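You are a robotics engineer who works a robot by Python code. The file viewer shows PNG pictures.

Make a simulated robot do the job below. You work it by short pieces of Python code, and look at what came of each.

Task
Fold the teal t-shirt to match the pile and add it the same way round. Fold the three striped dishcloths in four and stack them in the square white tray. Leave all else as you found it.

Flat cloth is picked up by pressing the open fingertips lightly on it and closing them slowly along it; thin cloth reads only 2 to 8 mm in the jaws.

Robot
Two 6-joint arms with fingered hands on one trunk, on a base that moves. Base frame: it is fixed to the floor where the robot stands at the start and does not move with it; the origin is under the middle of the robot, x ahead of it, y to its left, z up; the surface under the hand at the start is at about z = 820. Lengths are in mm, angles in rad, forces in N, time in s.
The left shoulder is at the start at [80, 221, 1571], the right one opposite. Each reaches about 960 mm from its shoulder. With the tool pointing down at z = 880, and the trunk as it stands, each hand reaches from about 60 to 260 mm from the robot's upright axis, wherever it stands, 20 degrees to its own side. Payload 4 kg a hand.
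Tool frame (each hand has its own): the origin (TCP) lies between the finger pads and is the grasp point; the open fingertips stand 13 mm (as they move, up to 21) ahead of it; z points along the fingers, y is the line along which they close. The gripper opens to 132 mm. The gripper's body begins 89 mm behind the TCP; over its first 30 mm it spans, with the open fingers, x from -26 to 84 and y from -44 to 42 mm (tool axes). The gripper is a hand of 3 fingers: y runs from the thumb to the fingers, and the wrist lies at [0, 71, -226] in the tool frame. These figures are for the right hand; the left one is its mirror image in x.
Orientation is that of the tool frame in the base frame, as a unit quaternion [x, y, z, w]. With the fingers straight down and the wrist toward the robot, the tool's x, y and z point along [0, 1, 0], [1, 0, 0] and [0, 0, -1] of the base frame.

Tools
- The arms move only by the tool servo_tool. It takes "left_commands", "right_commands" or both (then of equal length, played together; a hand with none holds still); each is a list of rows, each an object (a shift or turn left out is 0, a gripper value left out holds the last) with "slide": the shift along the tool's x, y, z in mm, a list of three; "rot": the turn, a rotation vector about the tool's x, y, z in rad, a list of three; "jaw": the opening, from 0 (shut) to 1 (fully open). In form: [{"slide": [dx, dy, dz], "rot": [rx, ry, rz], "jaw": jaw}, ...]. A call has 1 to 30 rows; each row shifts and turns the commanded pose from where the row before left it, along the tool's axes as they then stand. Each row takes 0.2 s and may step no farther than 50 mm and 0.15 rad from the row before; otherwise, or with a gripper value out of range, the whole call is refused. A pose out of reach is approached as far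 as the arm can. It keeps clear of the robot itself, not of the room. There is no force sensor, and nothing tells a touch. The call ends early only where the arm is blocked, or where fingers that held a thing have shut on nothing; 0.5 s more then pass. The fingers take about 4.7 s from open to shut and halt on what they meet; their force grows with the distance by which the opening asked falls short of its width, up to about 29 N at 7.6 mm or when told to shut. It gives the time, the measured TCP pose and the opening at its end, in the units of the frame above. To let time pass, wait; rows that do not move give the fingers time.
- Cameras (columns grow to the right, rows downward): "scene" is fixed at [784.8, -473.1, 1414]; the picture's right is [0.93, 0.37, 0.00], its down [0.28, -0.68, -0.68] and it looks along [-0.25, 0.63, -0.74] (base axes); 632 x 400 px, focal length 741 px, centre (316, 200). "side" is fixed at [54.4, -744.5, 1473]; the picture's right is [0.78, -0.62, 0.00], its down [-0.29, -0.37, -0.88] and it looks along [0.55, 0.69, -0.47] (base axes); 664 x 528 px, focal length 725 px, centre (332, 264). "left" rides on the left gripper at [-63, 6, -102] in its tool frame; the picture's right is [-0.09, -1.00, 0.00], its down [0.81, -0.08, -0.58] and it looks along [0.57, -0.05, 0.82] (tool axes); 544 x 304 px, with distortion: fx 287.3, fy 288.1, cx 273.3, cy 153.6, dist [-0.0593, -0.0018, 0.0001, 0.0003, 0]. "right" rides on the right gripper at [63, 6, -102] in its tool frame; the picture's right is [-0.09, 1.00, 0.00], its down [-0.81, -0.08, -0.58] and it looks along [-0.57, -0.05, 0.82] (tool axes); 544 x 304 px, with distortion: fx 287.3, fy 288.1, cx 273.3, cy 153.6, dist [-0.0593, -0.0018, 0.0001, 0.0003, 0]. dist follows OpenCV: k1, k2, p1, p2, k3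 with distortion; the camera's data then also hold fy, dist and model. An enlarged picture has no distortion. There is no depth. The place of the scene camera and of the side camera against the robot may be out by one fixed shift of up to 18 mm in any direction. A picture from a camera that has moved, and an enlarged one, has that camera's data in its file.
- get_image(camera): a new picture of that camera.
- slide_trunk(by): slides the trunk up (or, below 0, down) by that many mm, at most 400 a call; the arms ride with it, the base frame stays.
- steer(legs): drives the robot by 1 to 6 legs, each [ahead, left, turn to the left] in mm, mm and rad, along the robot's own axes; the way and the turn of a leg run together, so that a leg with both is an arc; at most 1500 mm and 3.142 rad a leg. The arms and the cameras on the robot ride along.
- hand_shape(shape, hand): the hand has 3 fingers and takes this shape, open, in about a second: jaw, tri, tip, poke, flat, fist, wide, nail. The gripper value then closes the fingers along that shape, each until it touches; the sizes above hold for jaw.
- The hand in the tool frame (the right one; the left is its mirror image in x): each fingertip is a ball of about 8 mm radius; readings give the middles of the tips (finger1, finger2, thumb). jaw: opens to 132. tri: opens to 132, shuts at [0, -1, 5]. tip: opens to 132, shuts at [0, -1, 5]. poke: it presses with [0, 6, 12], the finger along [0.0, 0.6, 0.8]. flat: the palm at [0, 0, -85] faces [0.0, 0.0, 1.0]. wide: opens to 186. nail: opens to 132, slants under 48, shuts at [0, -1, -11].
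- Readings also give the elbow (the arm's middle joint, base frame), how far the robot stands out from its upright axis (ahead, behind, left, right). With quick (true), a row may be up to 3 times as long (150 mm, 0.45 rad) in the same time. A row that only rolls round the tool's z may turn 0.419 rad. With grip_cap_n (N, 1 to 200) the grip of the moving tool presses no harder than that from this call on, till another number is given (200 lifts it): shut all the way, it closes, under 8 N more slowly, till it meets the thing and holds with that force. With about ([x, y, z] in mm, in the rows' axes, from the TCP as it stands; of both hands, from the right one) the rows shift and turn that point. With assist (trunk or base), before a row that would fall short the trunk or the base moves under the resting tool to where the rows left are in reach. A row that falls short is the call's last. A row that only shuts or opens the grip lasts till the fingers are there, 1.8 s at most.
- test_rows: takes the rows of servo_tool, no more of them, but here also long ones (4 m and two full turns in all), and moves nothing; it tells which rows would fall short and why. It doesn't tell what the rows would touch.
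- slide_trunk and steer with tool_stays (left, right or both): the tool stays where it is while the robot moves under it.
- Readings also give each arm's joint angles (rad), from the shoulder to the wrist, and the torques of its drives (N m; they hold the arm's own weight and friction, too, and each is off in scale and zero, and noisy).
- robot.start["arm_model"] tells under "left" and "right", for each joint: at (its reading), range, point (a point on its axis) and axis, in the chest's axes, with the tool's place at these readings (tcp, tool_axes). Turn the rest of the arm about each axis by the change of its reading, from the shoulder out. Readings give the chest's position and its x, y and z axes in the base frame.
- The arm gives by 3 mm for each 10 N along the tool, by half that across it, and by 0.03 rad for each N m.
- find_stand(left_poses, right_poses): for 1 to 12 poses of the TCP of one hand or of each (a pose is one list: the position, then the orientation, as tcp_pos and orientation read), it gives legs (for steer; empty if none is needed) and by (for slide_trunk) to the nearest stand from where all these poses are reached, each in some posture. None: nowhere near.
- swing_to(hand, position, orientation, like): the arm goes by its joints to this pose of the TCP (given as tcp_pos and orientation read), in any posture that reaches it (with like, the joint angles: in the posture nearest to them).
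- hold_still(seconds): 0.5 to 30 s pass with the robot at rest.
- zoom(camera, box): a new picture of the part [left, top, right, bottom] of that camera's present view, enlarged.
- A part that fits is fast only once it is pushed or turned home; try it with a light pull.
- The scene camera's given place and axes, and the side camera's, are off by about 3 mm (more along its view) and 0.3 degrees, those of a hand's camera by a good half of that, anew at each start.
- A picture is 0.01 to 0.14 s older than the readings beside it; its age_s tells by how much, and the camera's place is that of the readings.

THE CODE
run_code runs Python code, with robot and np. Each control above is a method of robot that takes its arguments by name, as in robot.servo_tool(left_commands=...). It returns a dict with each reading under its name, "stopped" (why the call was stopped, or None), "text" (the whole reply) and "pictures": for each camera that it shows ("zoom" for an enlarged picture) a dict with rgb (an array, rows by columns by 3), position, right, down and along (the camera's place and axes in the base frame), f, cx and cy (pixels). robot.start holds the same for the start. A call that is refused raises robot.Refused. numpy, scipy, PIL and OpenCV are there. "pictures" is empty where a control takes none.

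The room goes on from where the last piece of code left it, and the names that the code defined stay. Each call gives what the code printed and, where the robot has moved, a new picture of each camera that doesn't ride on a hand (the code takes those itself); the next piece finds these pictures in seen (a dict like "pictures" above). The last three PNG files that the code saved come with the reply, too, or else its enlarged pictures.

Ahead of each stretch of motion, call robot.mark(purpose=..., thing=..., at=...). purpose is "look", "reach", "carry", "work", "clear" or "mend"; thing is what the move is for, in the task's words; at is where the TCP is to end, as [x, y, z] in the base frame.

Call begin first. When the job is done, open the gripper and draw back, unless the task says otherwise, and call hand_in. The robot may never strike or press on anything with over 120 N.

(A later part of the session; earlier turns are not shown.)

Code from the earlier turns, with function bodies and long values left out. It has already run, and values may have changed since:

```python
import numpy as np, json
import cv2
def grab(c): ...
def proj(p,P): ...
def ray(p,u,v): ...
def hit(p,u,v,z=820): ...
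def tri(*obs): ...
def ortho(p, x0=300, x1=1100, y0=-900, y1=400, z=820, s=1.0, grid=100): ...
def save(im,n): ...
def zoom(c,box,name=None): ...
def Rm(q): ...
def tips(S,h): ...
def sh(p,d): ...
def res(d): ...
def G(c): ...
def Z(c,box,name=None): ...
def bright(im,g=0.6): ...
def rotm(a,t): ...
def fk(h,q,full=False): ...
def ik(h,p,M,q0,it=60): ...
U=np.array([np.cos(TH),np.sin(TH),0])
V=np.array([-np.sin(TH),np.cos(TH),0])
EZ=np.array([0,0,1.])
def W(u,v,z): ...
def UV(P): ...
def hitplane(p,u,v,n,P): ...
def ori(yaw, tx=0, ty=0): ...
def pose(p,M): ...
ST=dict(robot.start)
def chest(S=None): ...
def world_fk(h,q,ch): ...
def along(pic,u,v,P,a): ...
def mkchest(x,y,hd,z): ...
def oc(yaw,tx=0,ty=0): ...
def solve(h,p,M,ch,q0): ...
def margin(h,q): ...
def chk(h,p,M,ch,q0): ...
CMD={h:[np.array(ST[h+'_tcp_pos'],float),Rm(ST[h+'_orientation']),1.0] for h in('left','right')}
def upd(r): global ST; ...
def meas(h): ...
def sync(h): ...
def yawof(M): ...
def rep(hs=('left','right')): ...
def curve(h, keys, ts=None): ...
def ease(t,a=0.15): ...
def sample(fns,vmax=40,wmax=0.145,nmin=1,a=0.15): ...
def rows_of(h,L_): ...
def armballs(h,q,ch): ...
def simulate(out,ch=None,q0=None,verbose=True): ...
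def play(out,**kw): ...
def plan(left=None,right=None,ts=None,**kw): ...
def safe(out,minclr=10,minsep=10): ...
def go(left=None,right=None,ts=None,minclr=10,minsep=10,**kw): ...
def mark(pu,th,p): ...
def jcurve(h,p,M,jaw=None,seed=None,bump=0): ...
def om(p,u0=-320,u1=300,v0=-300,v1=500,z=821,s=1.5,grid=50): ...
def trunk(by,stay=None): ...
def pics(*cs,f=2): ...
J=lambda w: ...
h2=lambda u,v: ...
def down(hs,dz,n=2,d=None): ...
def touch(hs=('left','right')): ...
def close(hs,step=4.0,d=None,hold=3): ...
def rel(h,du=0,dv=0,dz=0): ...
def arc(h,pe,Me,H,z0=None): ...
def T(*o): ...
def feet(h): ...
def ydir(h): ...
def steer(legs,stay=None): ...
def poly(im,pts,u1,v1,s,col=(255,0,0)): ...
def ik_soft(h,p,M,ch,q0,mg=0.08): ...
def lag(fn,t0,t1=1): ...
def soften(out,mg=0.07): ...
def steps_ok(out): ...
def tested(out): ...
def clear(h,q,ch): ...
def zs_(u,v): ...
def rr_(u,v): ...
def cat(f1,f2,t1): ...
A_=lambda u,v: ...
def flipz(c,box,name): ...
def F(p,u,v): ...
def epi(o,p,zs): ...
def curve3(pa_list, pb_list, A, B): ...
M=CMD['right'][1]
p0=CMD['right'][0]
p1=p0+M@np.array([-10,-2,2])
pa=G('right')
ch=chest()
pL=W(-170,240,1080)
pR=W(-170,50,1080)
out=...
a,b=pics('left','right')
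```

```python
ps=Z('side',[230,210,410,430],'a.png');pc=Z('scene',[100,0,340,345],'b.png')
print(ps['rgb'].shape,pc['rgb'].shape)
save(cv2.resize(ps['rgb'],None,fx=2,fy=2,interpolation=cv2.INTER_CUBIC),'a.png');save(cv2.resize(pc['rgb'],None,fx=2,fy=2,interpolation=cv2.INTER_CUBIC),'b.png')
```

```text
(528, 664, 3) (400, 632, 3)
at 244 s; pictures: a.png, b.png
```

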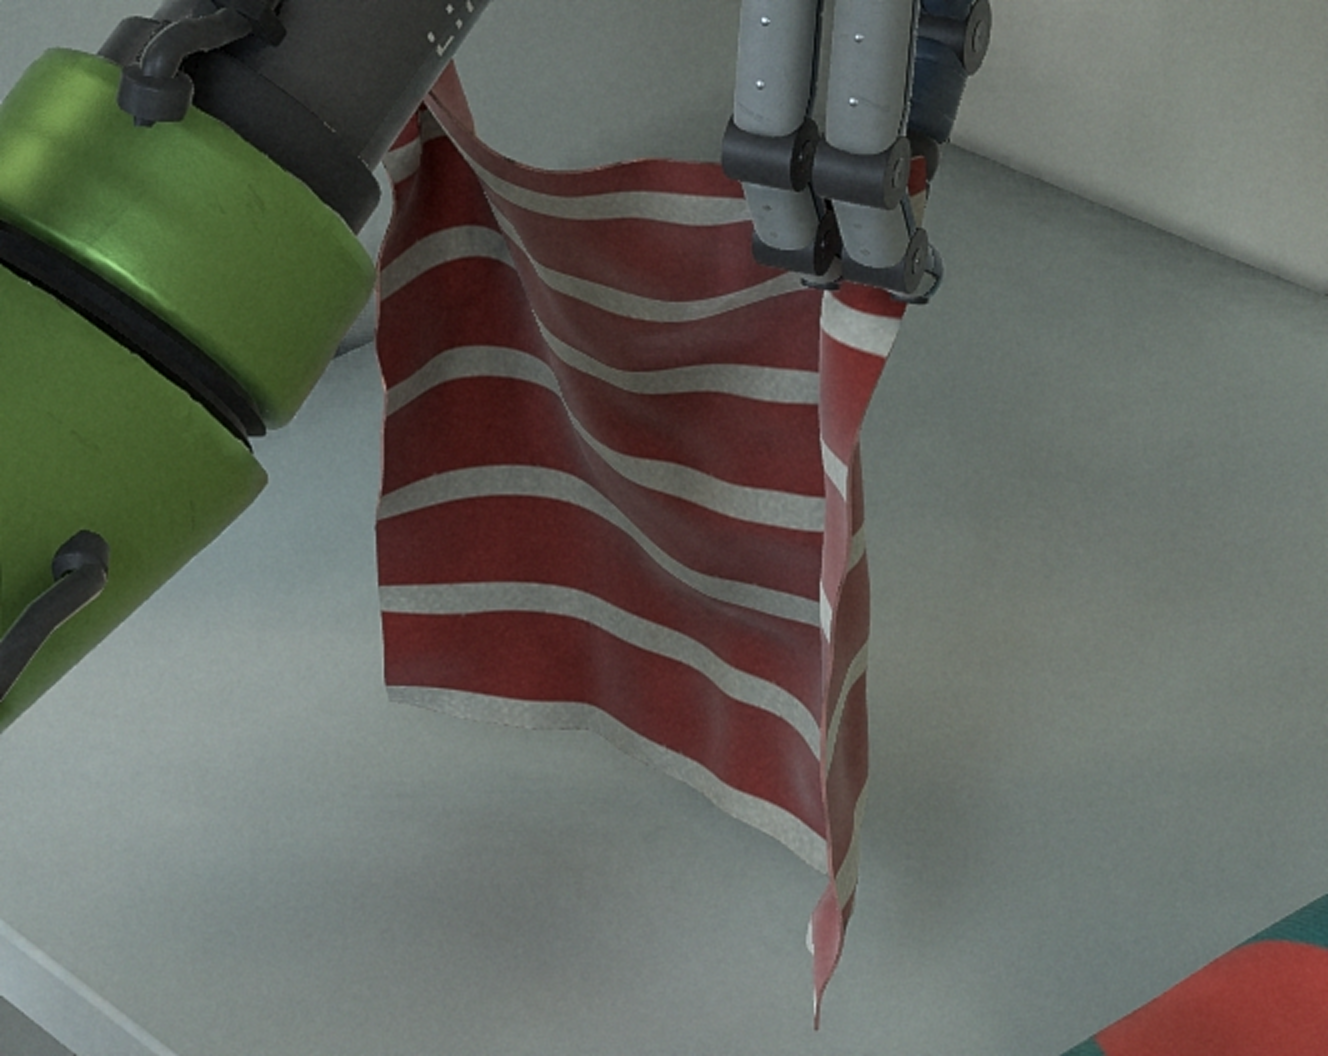

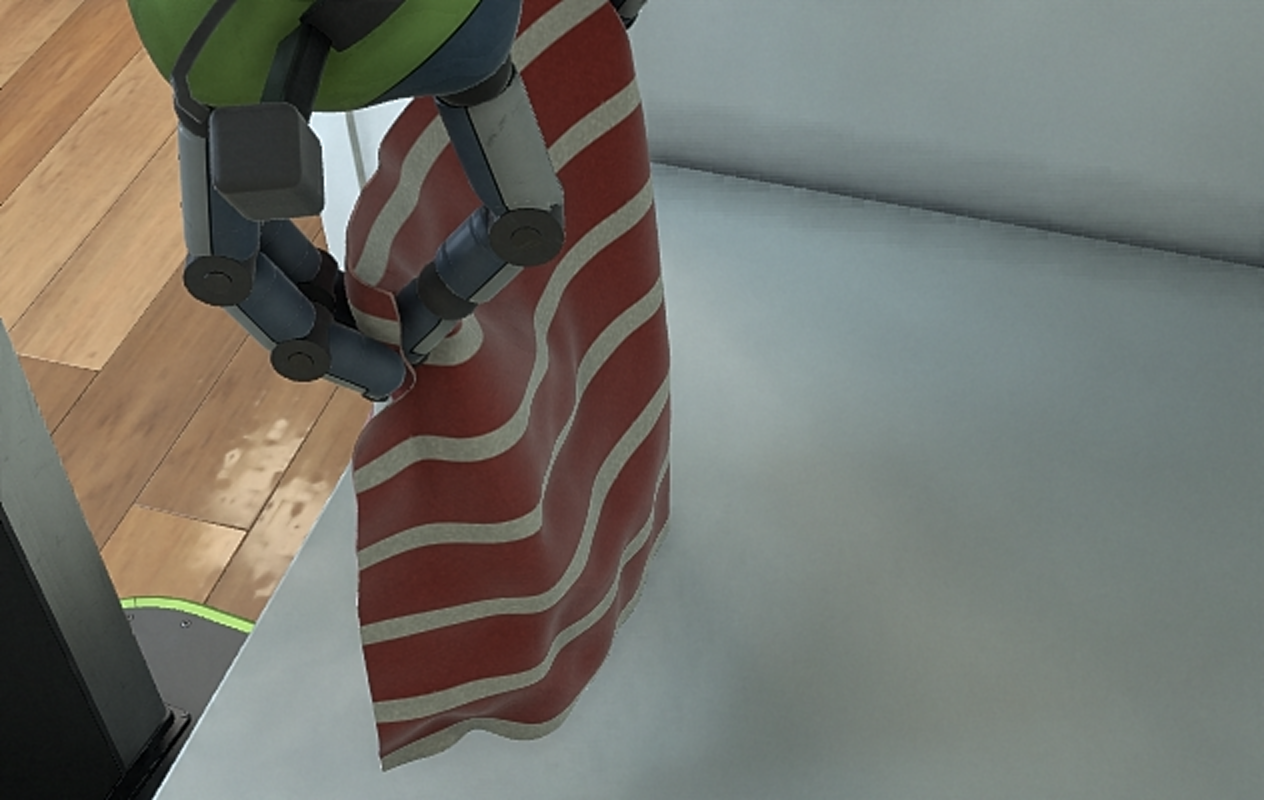

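```python
pl=a;pr=b
print('right bottom',T((ps,*h2(817,1028)),(pc,*h2(383,770)),(pr,*h2(605,37))))
print('left bottom',T((ps,*h2(388,700)),(pl,*h2(545,35))))
print('R2 tip',T((pc,*h2(393,295)),(pr,*h2(526,298))))
# top edge
A=[h2(*x) for x in[(425,97),(450,120),(480,145),(520,165),(560,172),(600,167),(650,158),(720,162)]]
B=[h2(*x) for x in[(520,335),(495,365),(465,390),(430,435),(400,480),(385,520),(383,560),(392,605)]]
for u,v in A:
    best=min(((tri((ps,u,v),(pl,*(np.array(B[i])*(1-t)+np.array(B[i+1])*t)))) for i in range(len(B)-1) for t in np.linspace(0,1,8)),key=lambda r:np.sum(r[1]))
    print(UV(best[0]),best[1])
A2=[h2(*x) for x in[(410,100),(383,135),(378,168),(355,200),(346,235),(350,272),(393,295)]]
B2=[h2(*x) for x in[(526,298),(575,318),(605,345),(618,390),(613,460),(600,500),(603,525),(585,570),(552,605)]]
for u,v in A2:
    best=min(((tri((pc,u,v),(pr,*(np.array(B2[i])*(1-t)+np.array(B2[i+1])*t)))) for i in range(len(B2)-1) for t in np.linspace(0,1,8)),key=lambda r:np.sum(r[1]))
    print(UV(best[0]),best[1])
```

```text
right bottom (array([-200.4,   36.4,  861.2]), [2.3, 2.3, 3.5])
left bottom (array([-172.7,  249.2,  850. ]), [0.2, 0.2])
R2 tip (array([-163.4,   42.9, 1104.6]), [0.0, 0.0])
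[-183.1  205.8 1075.6] [0.0, 0.0]
[-201.5  174.4 1085.5] [0.0, 0.0]
[-205.6  158.1 1085.2] [0.0, 0.0]
[-206.7  141.4 1085.6] [0.1, 0.1]
[-205.2  127.9 1087.9] [0.1, 0.1]
[-202.6  118.3 1090.4] [1.8, 1.8]
[-199.   110.4 1090.6] [7.5, 7.5]
[-195.7   96.4 1088.5] [14.2, 14.2]
[-215.5  170.7 1071.3] [0.2, 0.2]
[-203.7  126.5 1090.6] [0.2, 0.2]
[-200.2  113.  1088.2] [0.2, 0.2]
[-191.6   80.8 1102.3] [0.2, 0.2]
[-187.    64.9 1103.4] [0.2, 0.2]
[-179.9   50.7 1102.7] [0.0, 0.0]
[-163.4   42.9 1104.6] [0.0, 0.0]
at 244 s; pictures: none, as the robot has not moved
```

```python
vL,vR=250,41
kL=[(W(-192,vL-3,1060),oc(-178,0,0),0),(W(-135,vL,1008),oc(-178,-4,0),0),(W(-25,vL,915),oc(-178,-6,0),0)]
kR=[(W(-192,vR+3,1052),oc(-161,0,0),0),(W(-135,vR,1000),oc(-163,-4,0),0),(W(-28,vR,908),oc(-165,-6,0),0)]
mark('work','red striped dishcloth',kR[-1][0])
out=plan(left=kL,right=kR,vmax=22)
if safe(out): play(out)
rep()
pc=G('scene');ps=G('side')
```

```text
rows 16 [ikerr,jmargin,clear,dq] {'left': [0, 0.29, (25, 'elbow/left'), 0.07], 'right': [0, 0.11, (129, 'cam/top'), 0.08]} sep 103 {'left': [-0.35, 0.18, 0.0, 1.5, -0.3, -1.16, -2.59], 'right': [-0.15, 0.19, 0.0, 1.47, 0.14, -1.08, 2.88]}
left uvz [-25.7 250.  915.2] err [-0.7 -0.1  0.2] ang 0.004 w 0.0 tipz [910.2 910.1 909.9] q [-0.358, 0.162, 0.0, 1.524, -0.305, -1.168, -2.585] clr (28, 'elbow/left')
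right uvz [-28.7  41.6 909.7] err [-0.8  0.5  1.7] ang 0.003 w 5.5 tipz [906.9 908.4 910.4] q [-0.157, 0.171, 0.0, 1.497, 0.145, -1.087, 2.887] clr (169, 'cam/top')
t 247.7 chest [123.0, -30.3, 1510.4]
at 248 s; pictures: scene, side
```

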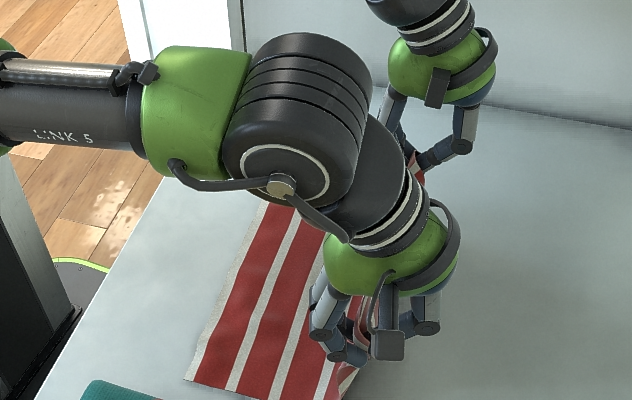

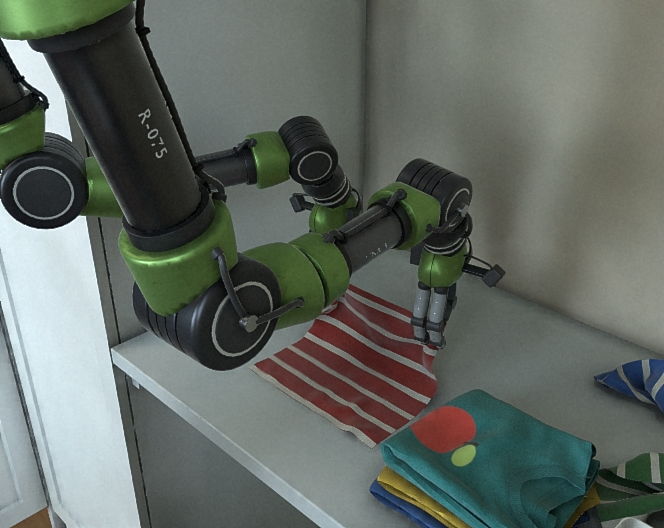

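```python
ps=Z('side',[240,270,460,460]);save(cv2.resize(ps['rgb'],None,fx=2,fy=2,interpolation=cv2.INTER_CUBIC),'a.png')
pl=G('left');pr=G('right')
save(cv2.resize(pl['rgb'],None,fx=2,fy=2,interpolation=cv2.INTER_CUBIC),'b.png');save(cv2.resize(pr['rgb'],None,fx=2,fy=2,interpolation=cv2.INTER_CUBIC),'c.png')
print(UV(hit(pc,183,379,822)),UV(hit(pc,268,203,822)))
```

```text
[-182.9   15.4  822. ] [-173.6  239.4  822. ]
at 248 s; pictures: a.png, b.png, c.png
```

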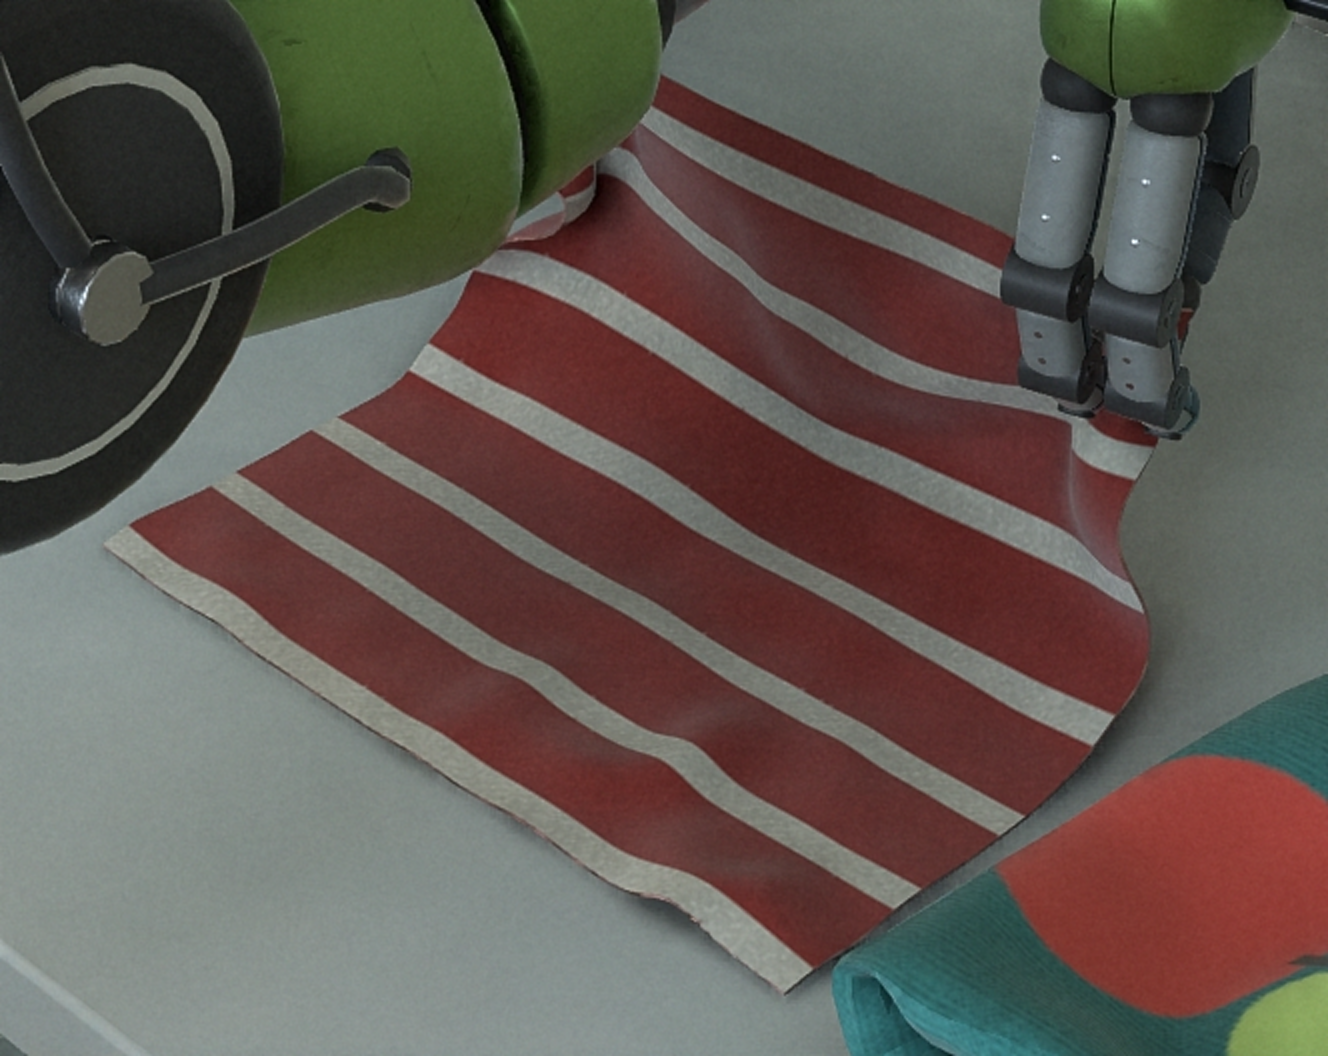

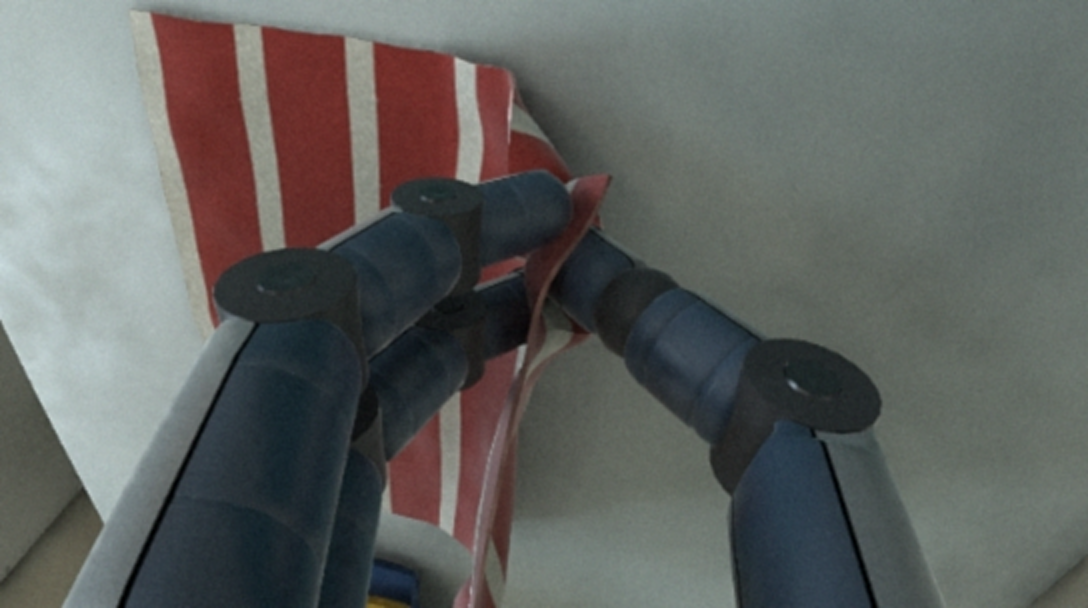

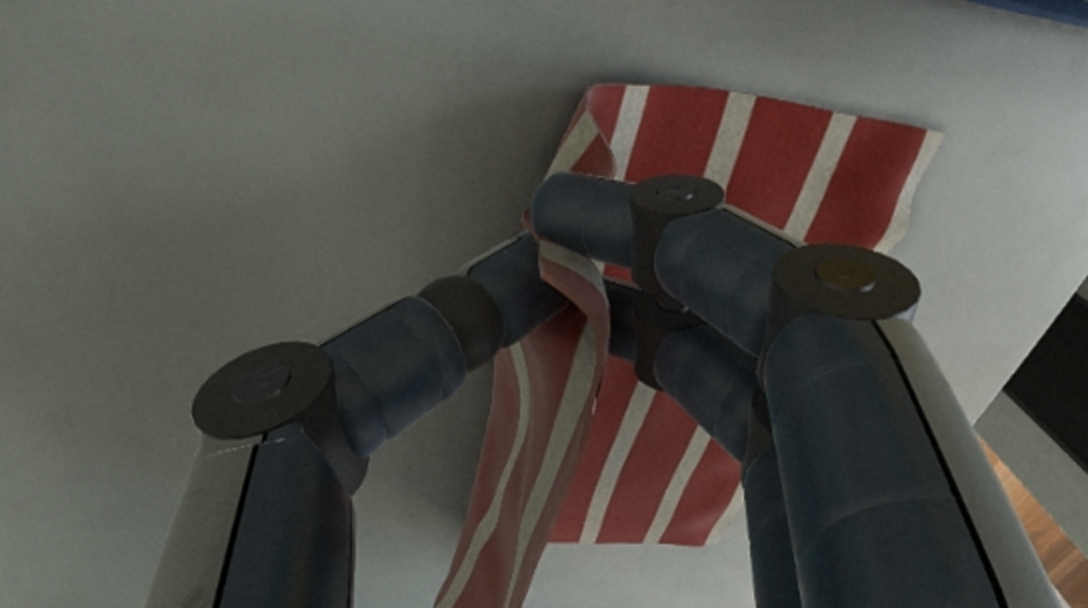

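```python
print('near right',UV(hit(ps,*h2(786,994),822)),UV(hit(pr,*h2(943,133),822)))
print('near left',UV(hit(ps,*h2(104,545),822)),UV(hit(pl,*h2(132,12),822)))
print('left side',[UV(hit(pl,*h2(u,v),822)).tolist() for u,v in[(234,24),(345,36),(455,56)]])
print('right side',[UV(hit(pr,*h2(u,v),822)).tolist() for u,v in[(856,117),(757,97),(649,86)]])
print('L tip', [(CMD['left'][1].T@(hit(pl,*h2(612,177),z)-meas('left')[0])).round().tolist() for z in(915,920,925,930)])
```

```text
near right [-184.4   17.8  822. ] [-183.2   16.9  822. ]
near left [-182.6  270.2  822. ] [-180.9  271.3  822. ]
left side [[-143.3, 271.2, 822.0], [-104.6, 272.0, 822.0], [-67.6, 270.6, 822.0]]
right side [[-145.1, 17.2, 822.0], [-105.7, 16.6, 822.0], [-67.5, 19.0, 822.0]]
L tip [[-24.0, -11.0, -1.0], [-26.0, -10.0, -6.0], [-28.0, -9.0, -11.0], [-30.0, -8.0, -16.0]]
at 248 s; pictures: none, as the robot has not moved
```

```python
kL=[(W(-70,249,910),oc(-178,6,0),0),(W(-120,248,885),oc(-178,19,0),0),(W(-156,247,850),oc(-178,28,0),0)]
kR=[(W(-68,40,902),oc(-167,6,0),0),(W(-113,38,880),oc(-172,19,0),0),(W(-146,37,849),oc(-176,28,0),0)]
mark('work','red striped dishcloth',kR[-1][0])
out=plan(left=kL,right=kR,vmax=20)
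if safe(out,minclr=8): play(out)
rep()
pl=G('left');pr=G('right');pc=G('scene')
save(cv2.resize(pl['rgb'],None,fx=2,fy=2,interpolation=cv2.INTER_CUBIC),'b.png');save(cv2.resize(pr['rgb'],None,fx=2,fy=2,interpolation=cv2.INTER_CUBIC),'c.png')
```

```text
rows 10 [ikerr,jmargin,clear,dq] {'left': [0, 0.43, (31, 'elbow/left'), 0.17], 'right': [0, 0.03, (21, 'cam/top'), 0.15]} sep 106 {'left': [-0.85, -0.27, 0.0, 1.59, -1.28, -0.96, -1.52], 'right': [-0.18, -0.39, 0.0, 1.67, 0.17, -0.09, 2.97]}
left uvz [-156.3  247.3  850.6] err [-0.4  0.3  0.6] ang 0.005 w 0.0 tipz [843.6 844.4 848.7] q [-0.852, -0.281, 0.0, 1.599, -1.278, -0.956, -1.524] clr (95, 'cam/top')
right uvz [-146.4   38.   850. ] err [-0.5  1.   1. ] ang 0.004 w 5.3 tipz [844.3 845.5 852.3] q [-0.182, -0.396, 0.0, 1.681, 0.11, -0.099, 3.03] clr (24, 'cam/top')
t 251.0 chest [120.7, -30.2, 1510.4]
at 251 s; pictures: scene, side, b.png, c.png
```

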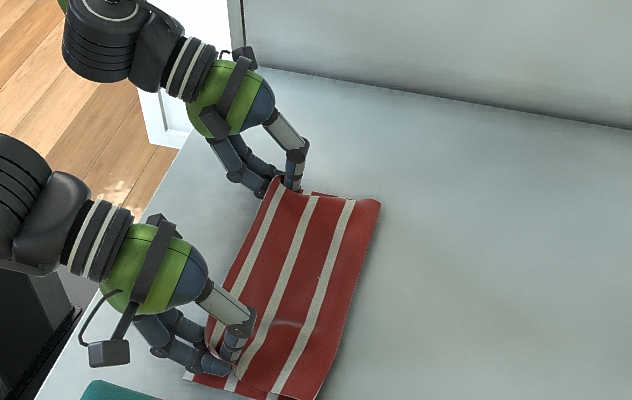

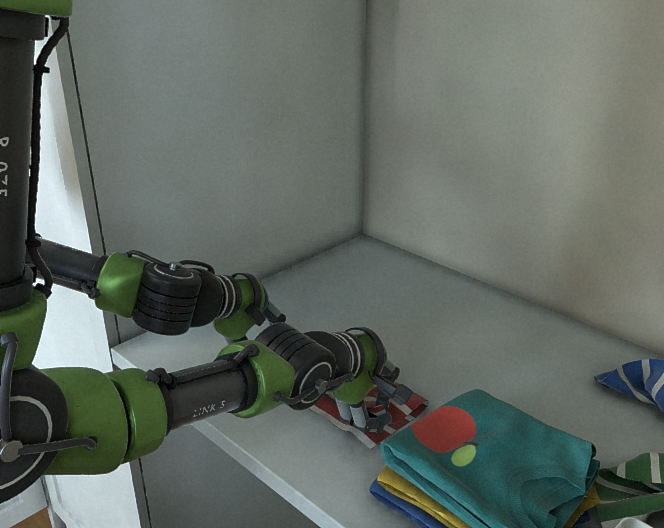

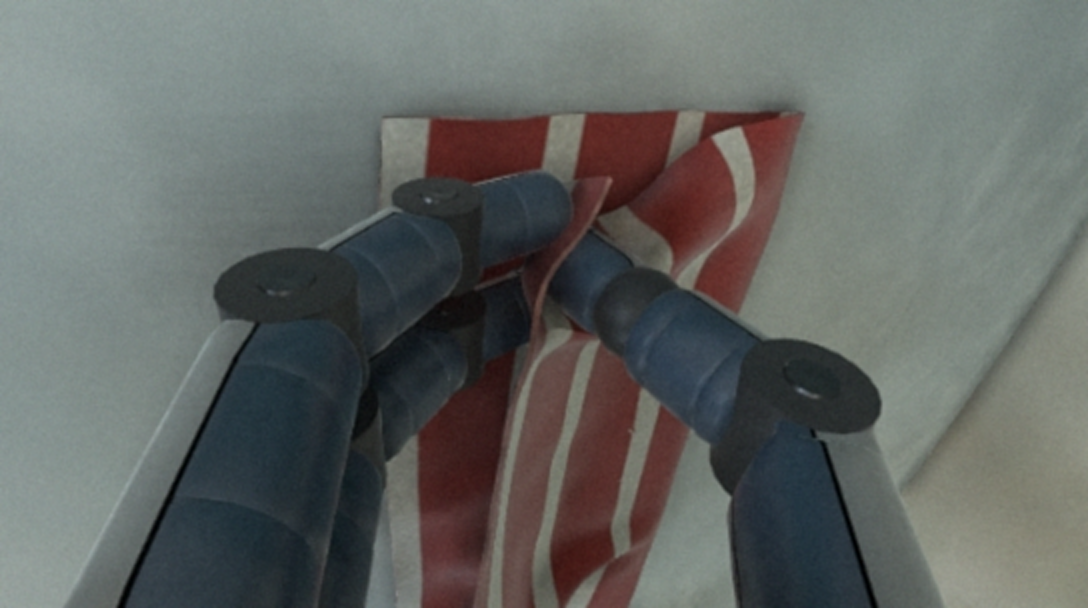

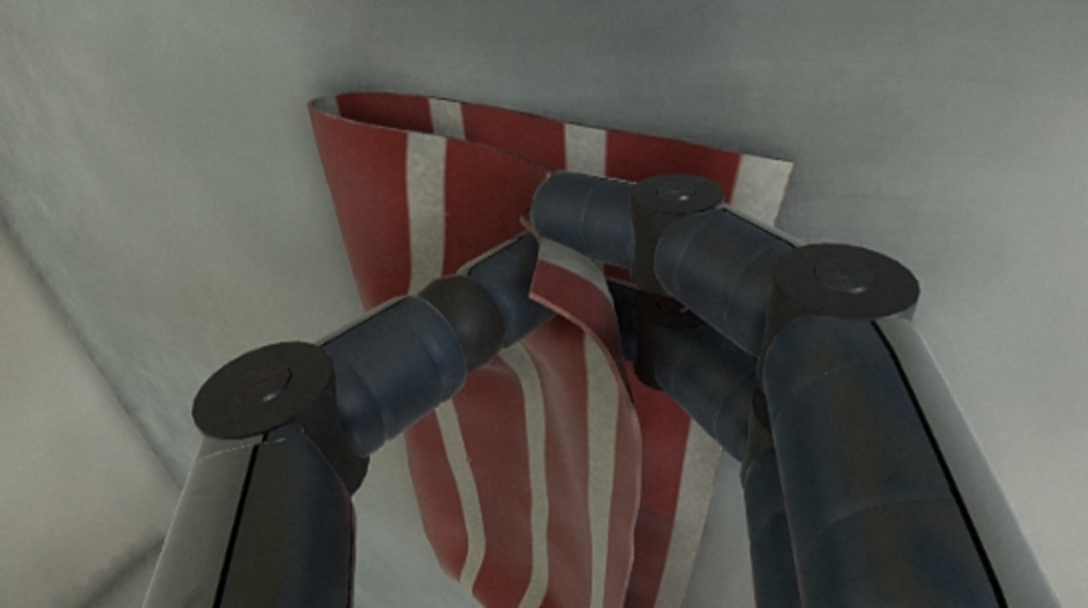

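```python
print('R corner',UV(hit(pr,*h2(794,163),822)),'stripe top',[UV(hit(pr,*h2(u,v),830)).tolist() for u,v in[(408,131),(447,138),(411,270),(442,270)]],'fold',UV(hit(pr,*h2(308,104),827)))
print('L corner',UV(hit(pl,*h2(383,117),822)),'stripe top',[UV(hit(pl,*h2(u,v),830)).tolist() for u,v in[(743,126),(712,137)]],'fold',UV(hit(pl,*h2(804,114),827)))
pz=Z('scene',[160,160,420,400]);save(cv2.resize(pz['rgb'],None,fx=2,fy=2,interpolation=cv2.INTER_CUBIC),'a.png')
im=om(G('scene'),-220,0,-10,300,z=829,s=3,grid=20);save(im,'b.png')
```

```text
R corner [-186.7   17.5  822. ] stripe top [[-96.3, 21.5, 830.0], [-108.4, 21.6, 830.0], [-87.8, 65.6, 830.0], [-100.0, 62.2, 830.0]] fold [-58.1  19.7 827. ]
L corner [-182.4  272.9  822. ] stripe top [[-89.2, 270.6, 830.0], [-99.4, 267.9, 830.0]] fold [-61.9 272.5 827. ]
at 251 s; pictures: a.png, b.png
```

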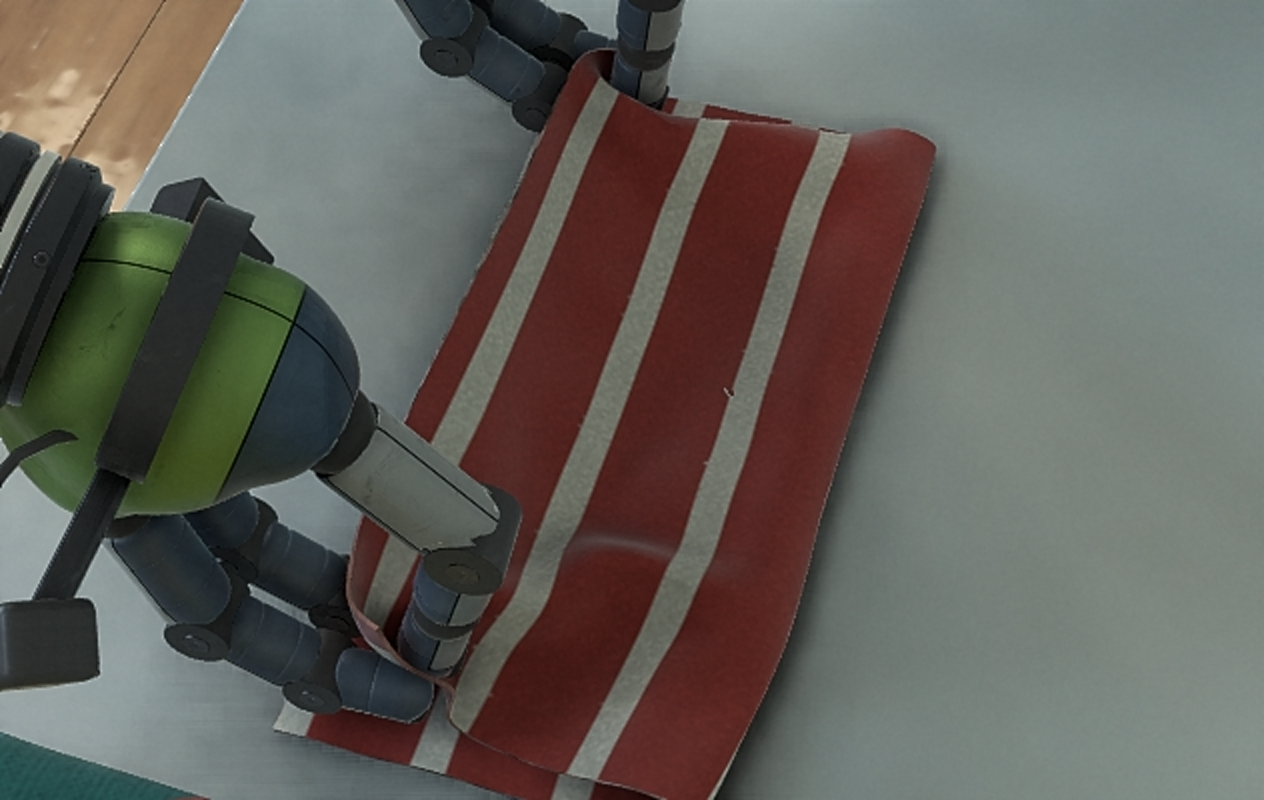

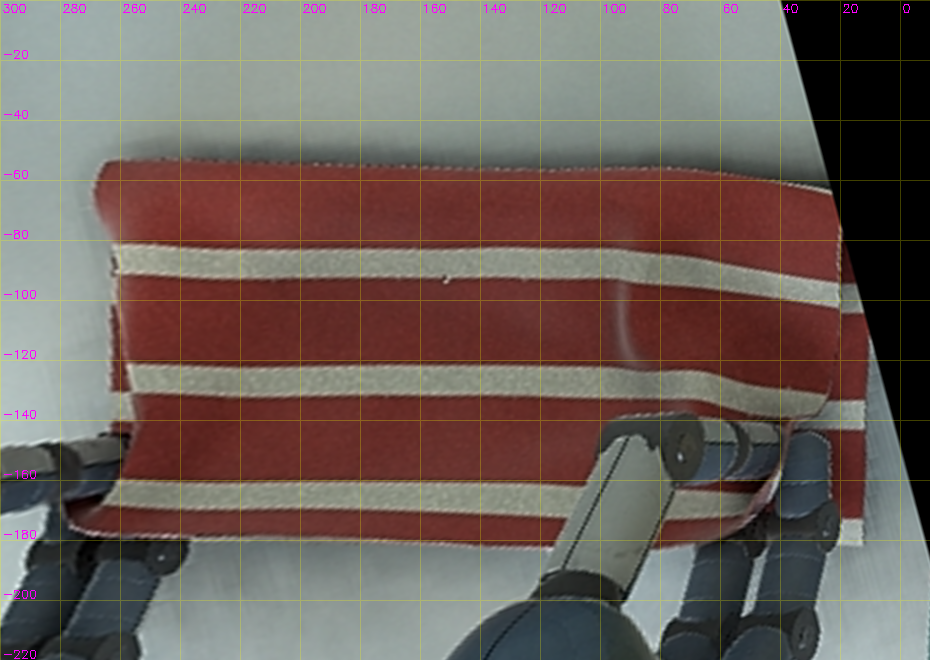

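```python
ch=chest()
qr=np.array(ST['right_joint angles'],float);ql=np.array(ST['left_joint angles'],float)
def sep2(ql,qr,ch=None):
    ch=ch or chest();A=armballs('left',ql,ch);B=armballs('right',qr,ch)
    return round(min(np.linalg.norm(a-b)-r-s for a,r in A for b,s in B))
QR=[]
q=qr
for p,M in[(W(-150,35,900),oc(-135,10,0)),(W(-120,32,836),oc(-90,0,0)),(W(-120,140,930),oc(-90,-12,0)),(W(-120,255,850),oc(-90,-28,0)),(W(-120,255,838),oc(-90,0,0)),(W(-165,207,838),oc(-165,0,0)),(W(-200,-200,1020),oc(-120,0,0)),(W(-200,-400,960),oc(-90,0,0)),(W(-200,-330,845),oc(-90,0,0)),(W(-250,-376,845),oc(-180,0,0)),(W(-150,-376,845),oc(-180,0,0))]:
    q,e=solve('right',p,M,ch,q);QR.append(q);print(UV(p),q.round(2),round(e),round(margin('right',q),2),clear('right',q,ch))
for p,M in[(W(-260,370,1060),oc(-178,10,0)),(W(-300,340,1100),oc(-178,0,0)),(W(-330,350,1000),oc(-178,10,0)),(W(-280,380,950),oc(-178,25,0)),(W(-320,380,950),oc(-178,25,0))]:
    q,e=solve('left',p,M,ch,ql);print('L',UV(p),q.round(2),round(e),round(margin('left',q),2),clear('left',q,ch),[sep2(q,x) for x in QR[:6]])
```

```text
[-150.   35.  900.] [ 0.06 -0.21  0.    1.81  0.77 -1.15  2.01] 0 0.75 (84, 'cam/top')
[-120.   32.  836.] [ 0.01  0.09  0.    1.35  0.69 -1.56  1.39] 0 0.45 (93, 'cam/top')
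[-120.  140.  930.] [-0.37  0.1   0.    1.65  0.47 -1.61  1.88] 0 0.39 (186, 'cam/top')
[-120.  255.  850.] [-0.73  0.34  0.    1.08  0.18 -1.3   2.15] 0 0.7 (98, 'cam/top')
[-120.  255.  838.] [-0.52  0.18  0.    1.25  0.69 -1.21  1.79] 0 0.8 (95, 'cam/top')
[-165.  207.  838.] [-0.66 -0.07  0.    1.57 -0.24 -0.83  3.  ] 115 0.0 (118, 'palm/top')
[-200. -200. 1020.] [ 0.64  0.09  0.    1.9   0.77 -2.01  1.68] 9 0.0 (205, 'wrist/camera')
[-200. -400.  960.] [ 0.86  0.59  0.    0.99  0.44 -2.01  0.72] 42 0.0 (95, 'wrist/right')
[-200. -330.  845.] [ 0.79  0.48  0.    0.83  0.43 -1.87  0.67] 0 0.14 (32, 'cam/top')
[-250. -376.  845.] [ 0.97  0.18  0.    1.27  0.66 -1.17  1.87] 0 0.83 (32, 'cam/top')
[-150. -376.  845.] [ 0.79  0.35  0.    1.02  0.64 -1.01  1.98] 0 0.99 (32, 'cam/top')
L [-260.  370. 1060.] [-0.58 -0.66  0.    2.57 -0.57 -1.24 -2.41] 3 0.0 (13, 'cam/left') [282, 264, 183, 70, 136, 103]
L [-300.  340. 1100.] [-0.73 -0.52  0.    2.57 -0.52 -1.66 -2.44] 49 0.0 (42, 'cam/left') [251, 230, 179, 70, 154, 92]
L [-330.  350. 1000.] [-1.15 -0.77  0.    2.44 -0.84 -1.44 -1.82] 0 0.13 (54, 'cam/left') [229, 222, 194, 96, 165, 105]
L [-280.  380.  950.] [-1.07 -0.81  0.    2.2  -1.17 -1.18 -1.55] 0 0.34 (16, 'cam/left') [247, 243, 208, 107, 140, 117]
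L [-320.  380.  950.] [-1.56 -0.82  0.    2.2  -1.11 -1.61 -1.33] 0 0.31 (49, 'cam/left') [236, 244, 216, 135, 173, 141]
at 251 s; pictures: none, as the robot has not moved
```

```python
def release_rows(h,dirv,out_v,n1=5,w=28,sweep=28,rise=3,lead=1.0):
    p,M,_=CMD[h];L=[]
    for i in range(n1):
        s=(i+1)/n1;L.append((p+dirv*(w/2*lead)*s+out_v*0.3*s+EZ*0,M,J(13+(w-13)*s)))
    p1=L[-1][0]
    for i in range(3):
        s=(i+1)/3;L.append((p1+dirv*sweep*s+out_v*0.7*s+EZ*rise*s,M,J(w+4*s)))
    return L
def chain(first,**keys):
    # rows 'first', then a planned curve from their end
    old={h:list(CMD[h]) for h in CMD}
    for h,L_ in first.items(): CMD[h]=list(L_[-1])
    try: o2=plan(**keys)
    finally:
        for h in old: CMD[h]=old[h]
    out={}
    n1=len(next(iter(first.values())));n2=len(next(iter(o2.values())))
    for h in set(first)|set(o2):
        a=first.get(h,[tuple(CMD[h])]*n1);out[h]=a+o2.get(h,[a[-1]]*n2)
    return out
first={'left':release_rows('left',-U,V*10),'right':release_rows('right',-U,-V*6,rise=5)}
pre=W(-122,36,895)
mark('clear','red striped dishcloth',pre)
out=chain(first,left=[(W(-225,285,885),oc(-178,27,0),J(36)),(W(-265,355,945),oc(-178,25,0),J(36))],right=[(W(-195,36,890),oc(-160,22,0),J(40)),(pre,oc(-92,0,0),J(40))],ts=[.3,1],vmax=30)
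if safe(out,minclr=8): play(out)
rep()
pr=G('right');save(cv2.resize(pr['rgb'],None,fx=2,fy=2,interpolation=cv2.INTER_CUBIC),'c.png')
im=om(G('scene'),-220,0,-10,300,z=827,s=3,grid=20);save(im,'b.png')
```

```text
rows 23 [ikerr,jmargin,clear,dq] {'left': [0, 0.41, (30, 'cam/left'), 0.05], 'right': [0, 0.02, (21, 'cam/top'), 0.2]} sep 107 {'left': [-1.03, -0.72, 0.0, 2.16, -1.15, -1.16, -1.61], 'right': [0.0, 0.06, 0.0, 1.57, 0.7, -1.67, 1.54]}
left uvz [-265.7  355.9  944.5] err [-0.8  0.8 -0.5] ang 0.006 w 35.6 tipz [928.1 928.5 952.6] q [-1.061, -0.735, 0.0, 2.159, -1.161, -1.187, -1.58] clr (30, 'cam/left')
right uvz [-122.2   37.1  895.6] err [-0.3  1.   0.6] ang 0.006 w 39.3 tipz [890.7 889.4 891.7] q [-0.002, 0.045, 0.0, 1.59, 0.702, -1.674, 1.552] clr (154, 'cam/top')
t 256.0 chest [121.3, -29.3, 1510.4]
at 256 s; pictures: scene, side, c.png, b.png
```

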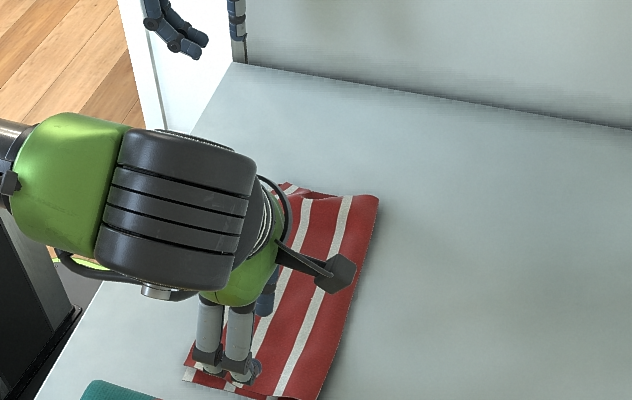

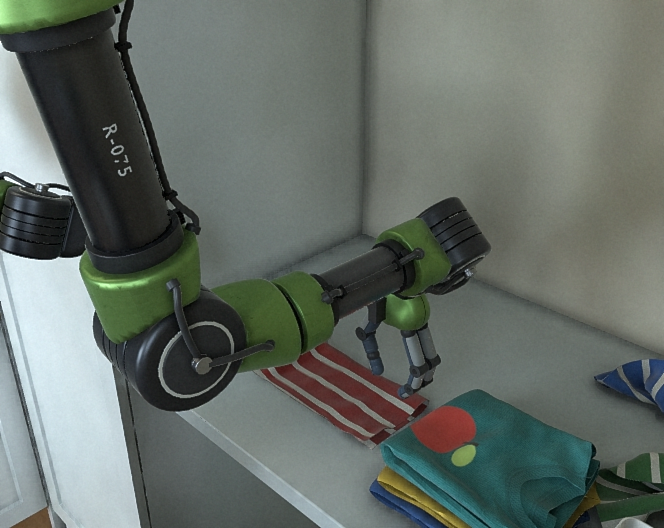

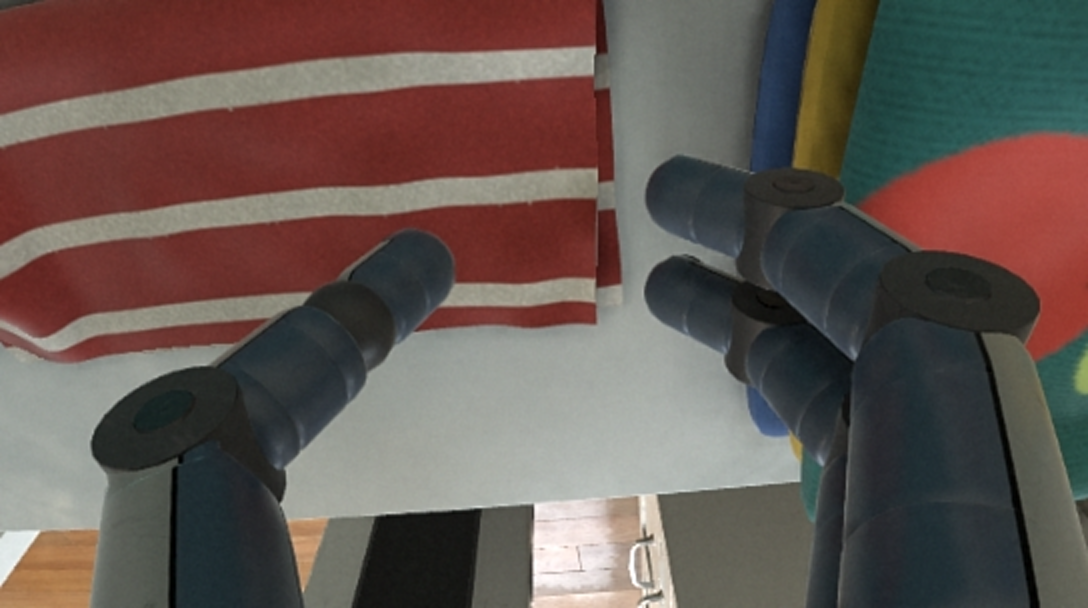

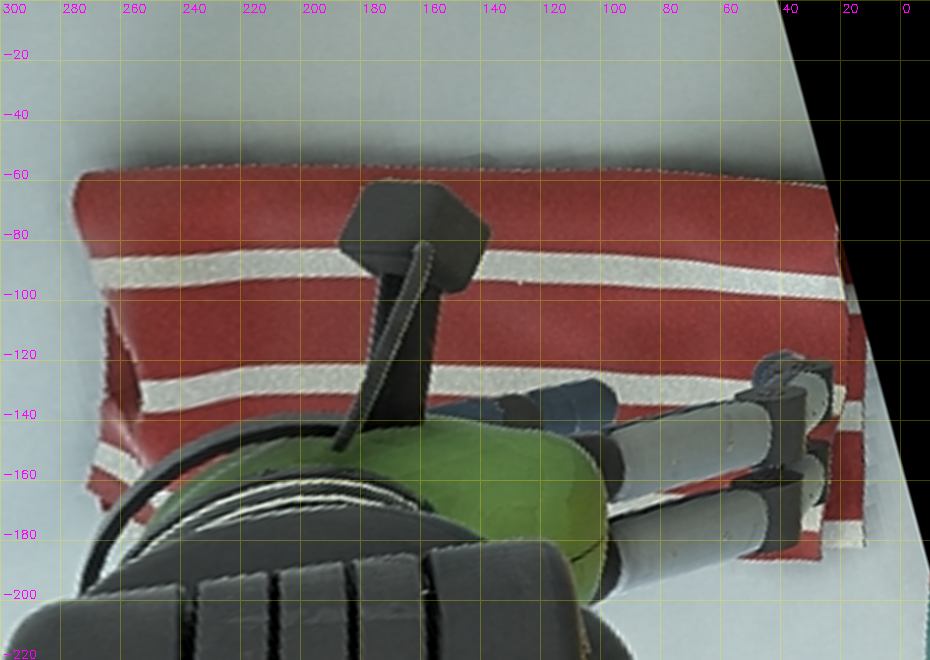

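```python
pl=G('left');save(cv2.resize(pl['rgb'],None,fx=2,fy=2,interpolation=cv2.INTER_CUBIC),'a.png')
pz=Z('scene',[250,160,390,250]);save(cv2.resize(pz['rgb'],None,fx=1.6,fy=1.6,interpolation=cv2.INTER_CUBIC),'b.png')
im=om(pl,-220,0,120,320,z=827,s=4,grid=20);save(im,'c.png')
```

```text
at 256 s; pictures: a.png, b.png, c.png
```

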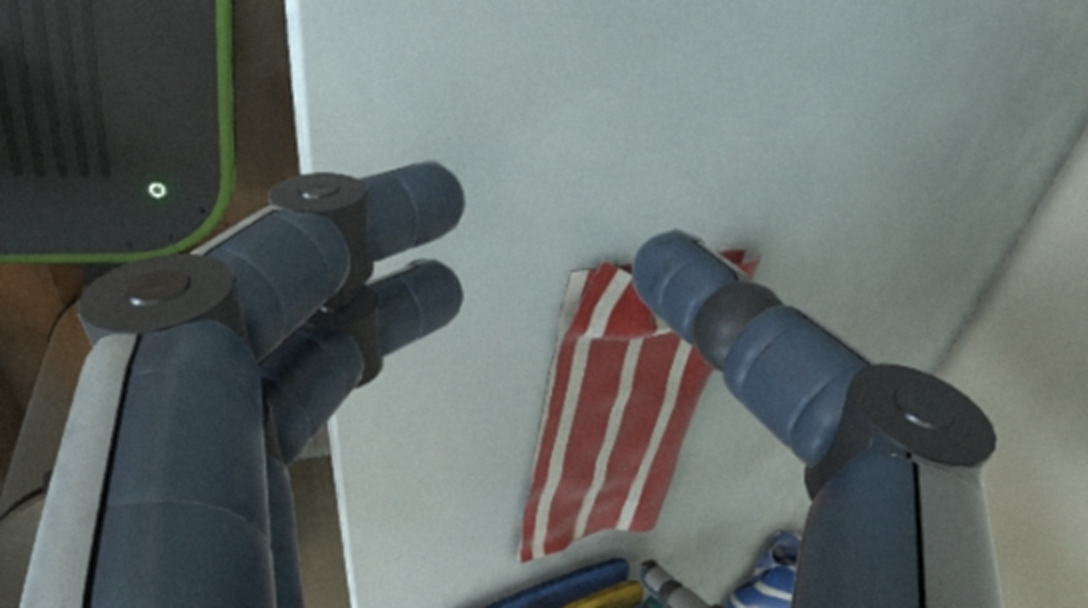

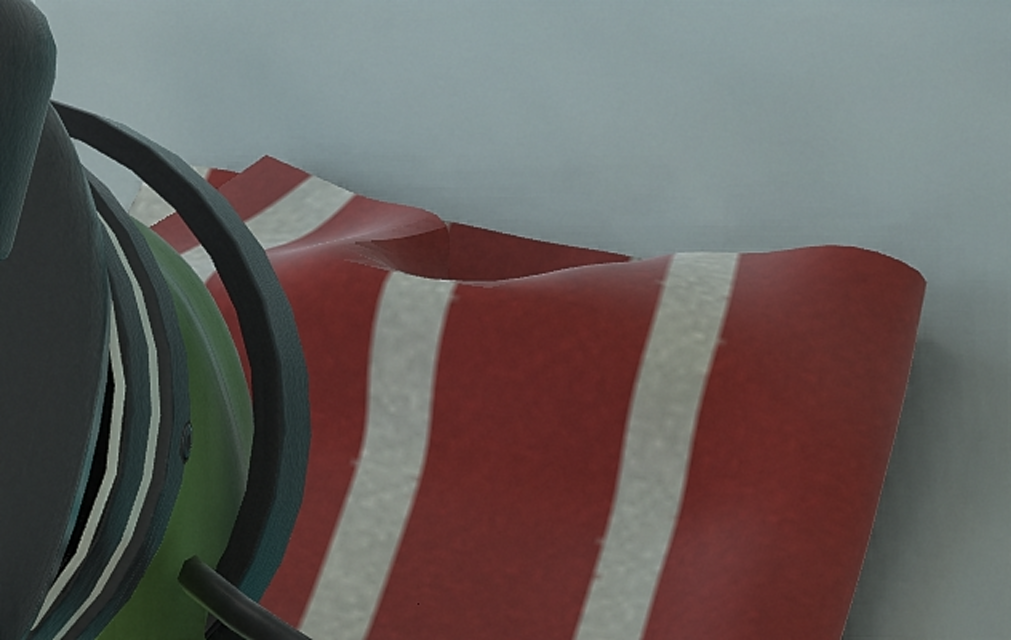

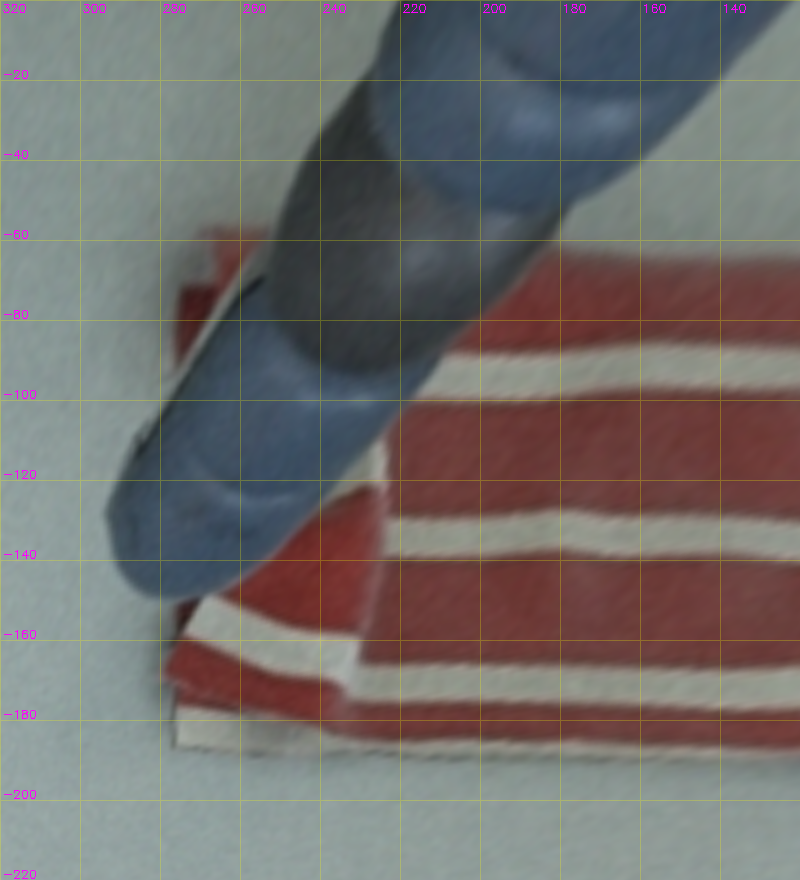

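```python
print('top edge',[UV(hit(pr,*h2(u,v),826)).tolist() for u,v in[(596,60),(597,200),(596,322)]],'bottom edge',[UV(hit(pr,*h2(u,v),822)).tolist() for u,v in[(609,70),(614,200),(622,303)]])
M=oc(-90,0,0);p=W(-123,47,834)
mark('reach','red striped dishcloth',p)
go(right=[(W(-123,46,852),M,J(36)),(p,M,J(36))],vmax=16)
rep(['right'])
pr=G('right');save(cv2.resize(pr['rgb'],None,fx=2,fy=2,interpolation=cv2.INTER_CUBIC),'c.png');print(feet('right'))
```

```text
top edge [[-96.1, 19.9, 826.0], [-139.1, 23.2, 826.0], [-188.1, 27.6, 826.0]] bottom edge [[-100.2, 16.2, 822.0], [-141.7, 17.5, 822.0], [-183.6, 17.2, 822.0]]
rows 5 [ikerr,jmargin,clear,dq] {'right': [0, 0.36, (91, 'cam/top'), 0.05]} sep 218 {'right': [-0.03, 0.08, 0.0, 1.36, 0.7, -1.54, 1.42]}
right uvz [-122.8   47.9  835.8] err [0.1 0.9 1.8] ang 0.005 w 37.0 tipz [830.7 831.  832. ] q [-0.03, 0.07, 0.0, 1.384, 0.696, -1.541, 1.428] clr (94, 'cam/top')
t 257.4 chest [121.3, -29.4, 1510.5]
[[-110.9, 21.8, 830.7], [-134.5, 21.9, 831.0], [-122.7, 74.3, 832.0]]
at 257 s; pictures: scene, side, c.png
```

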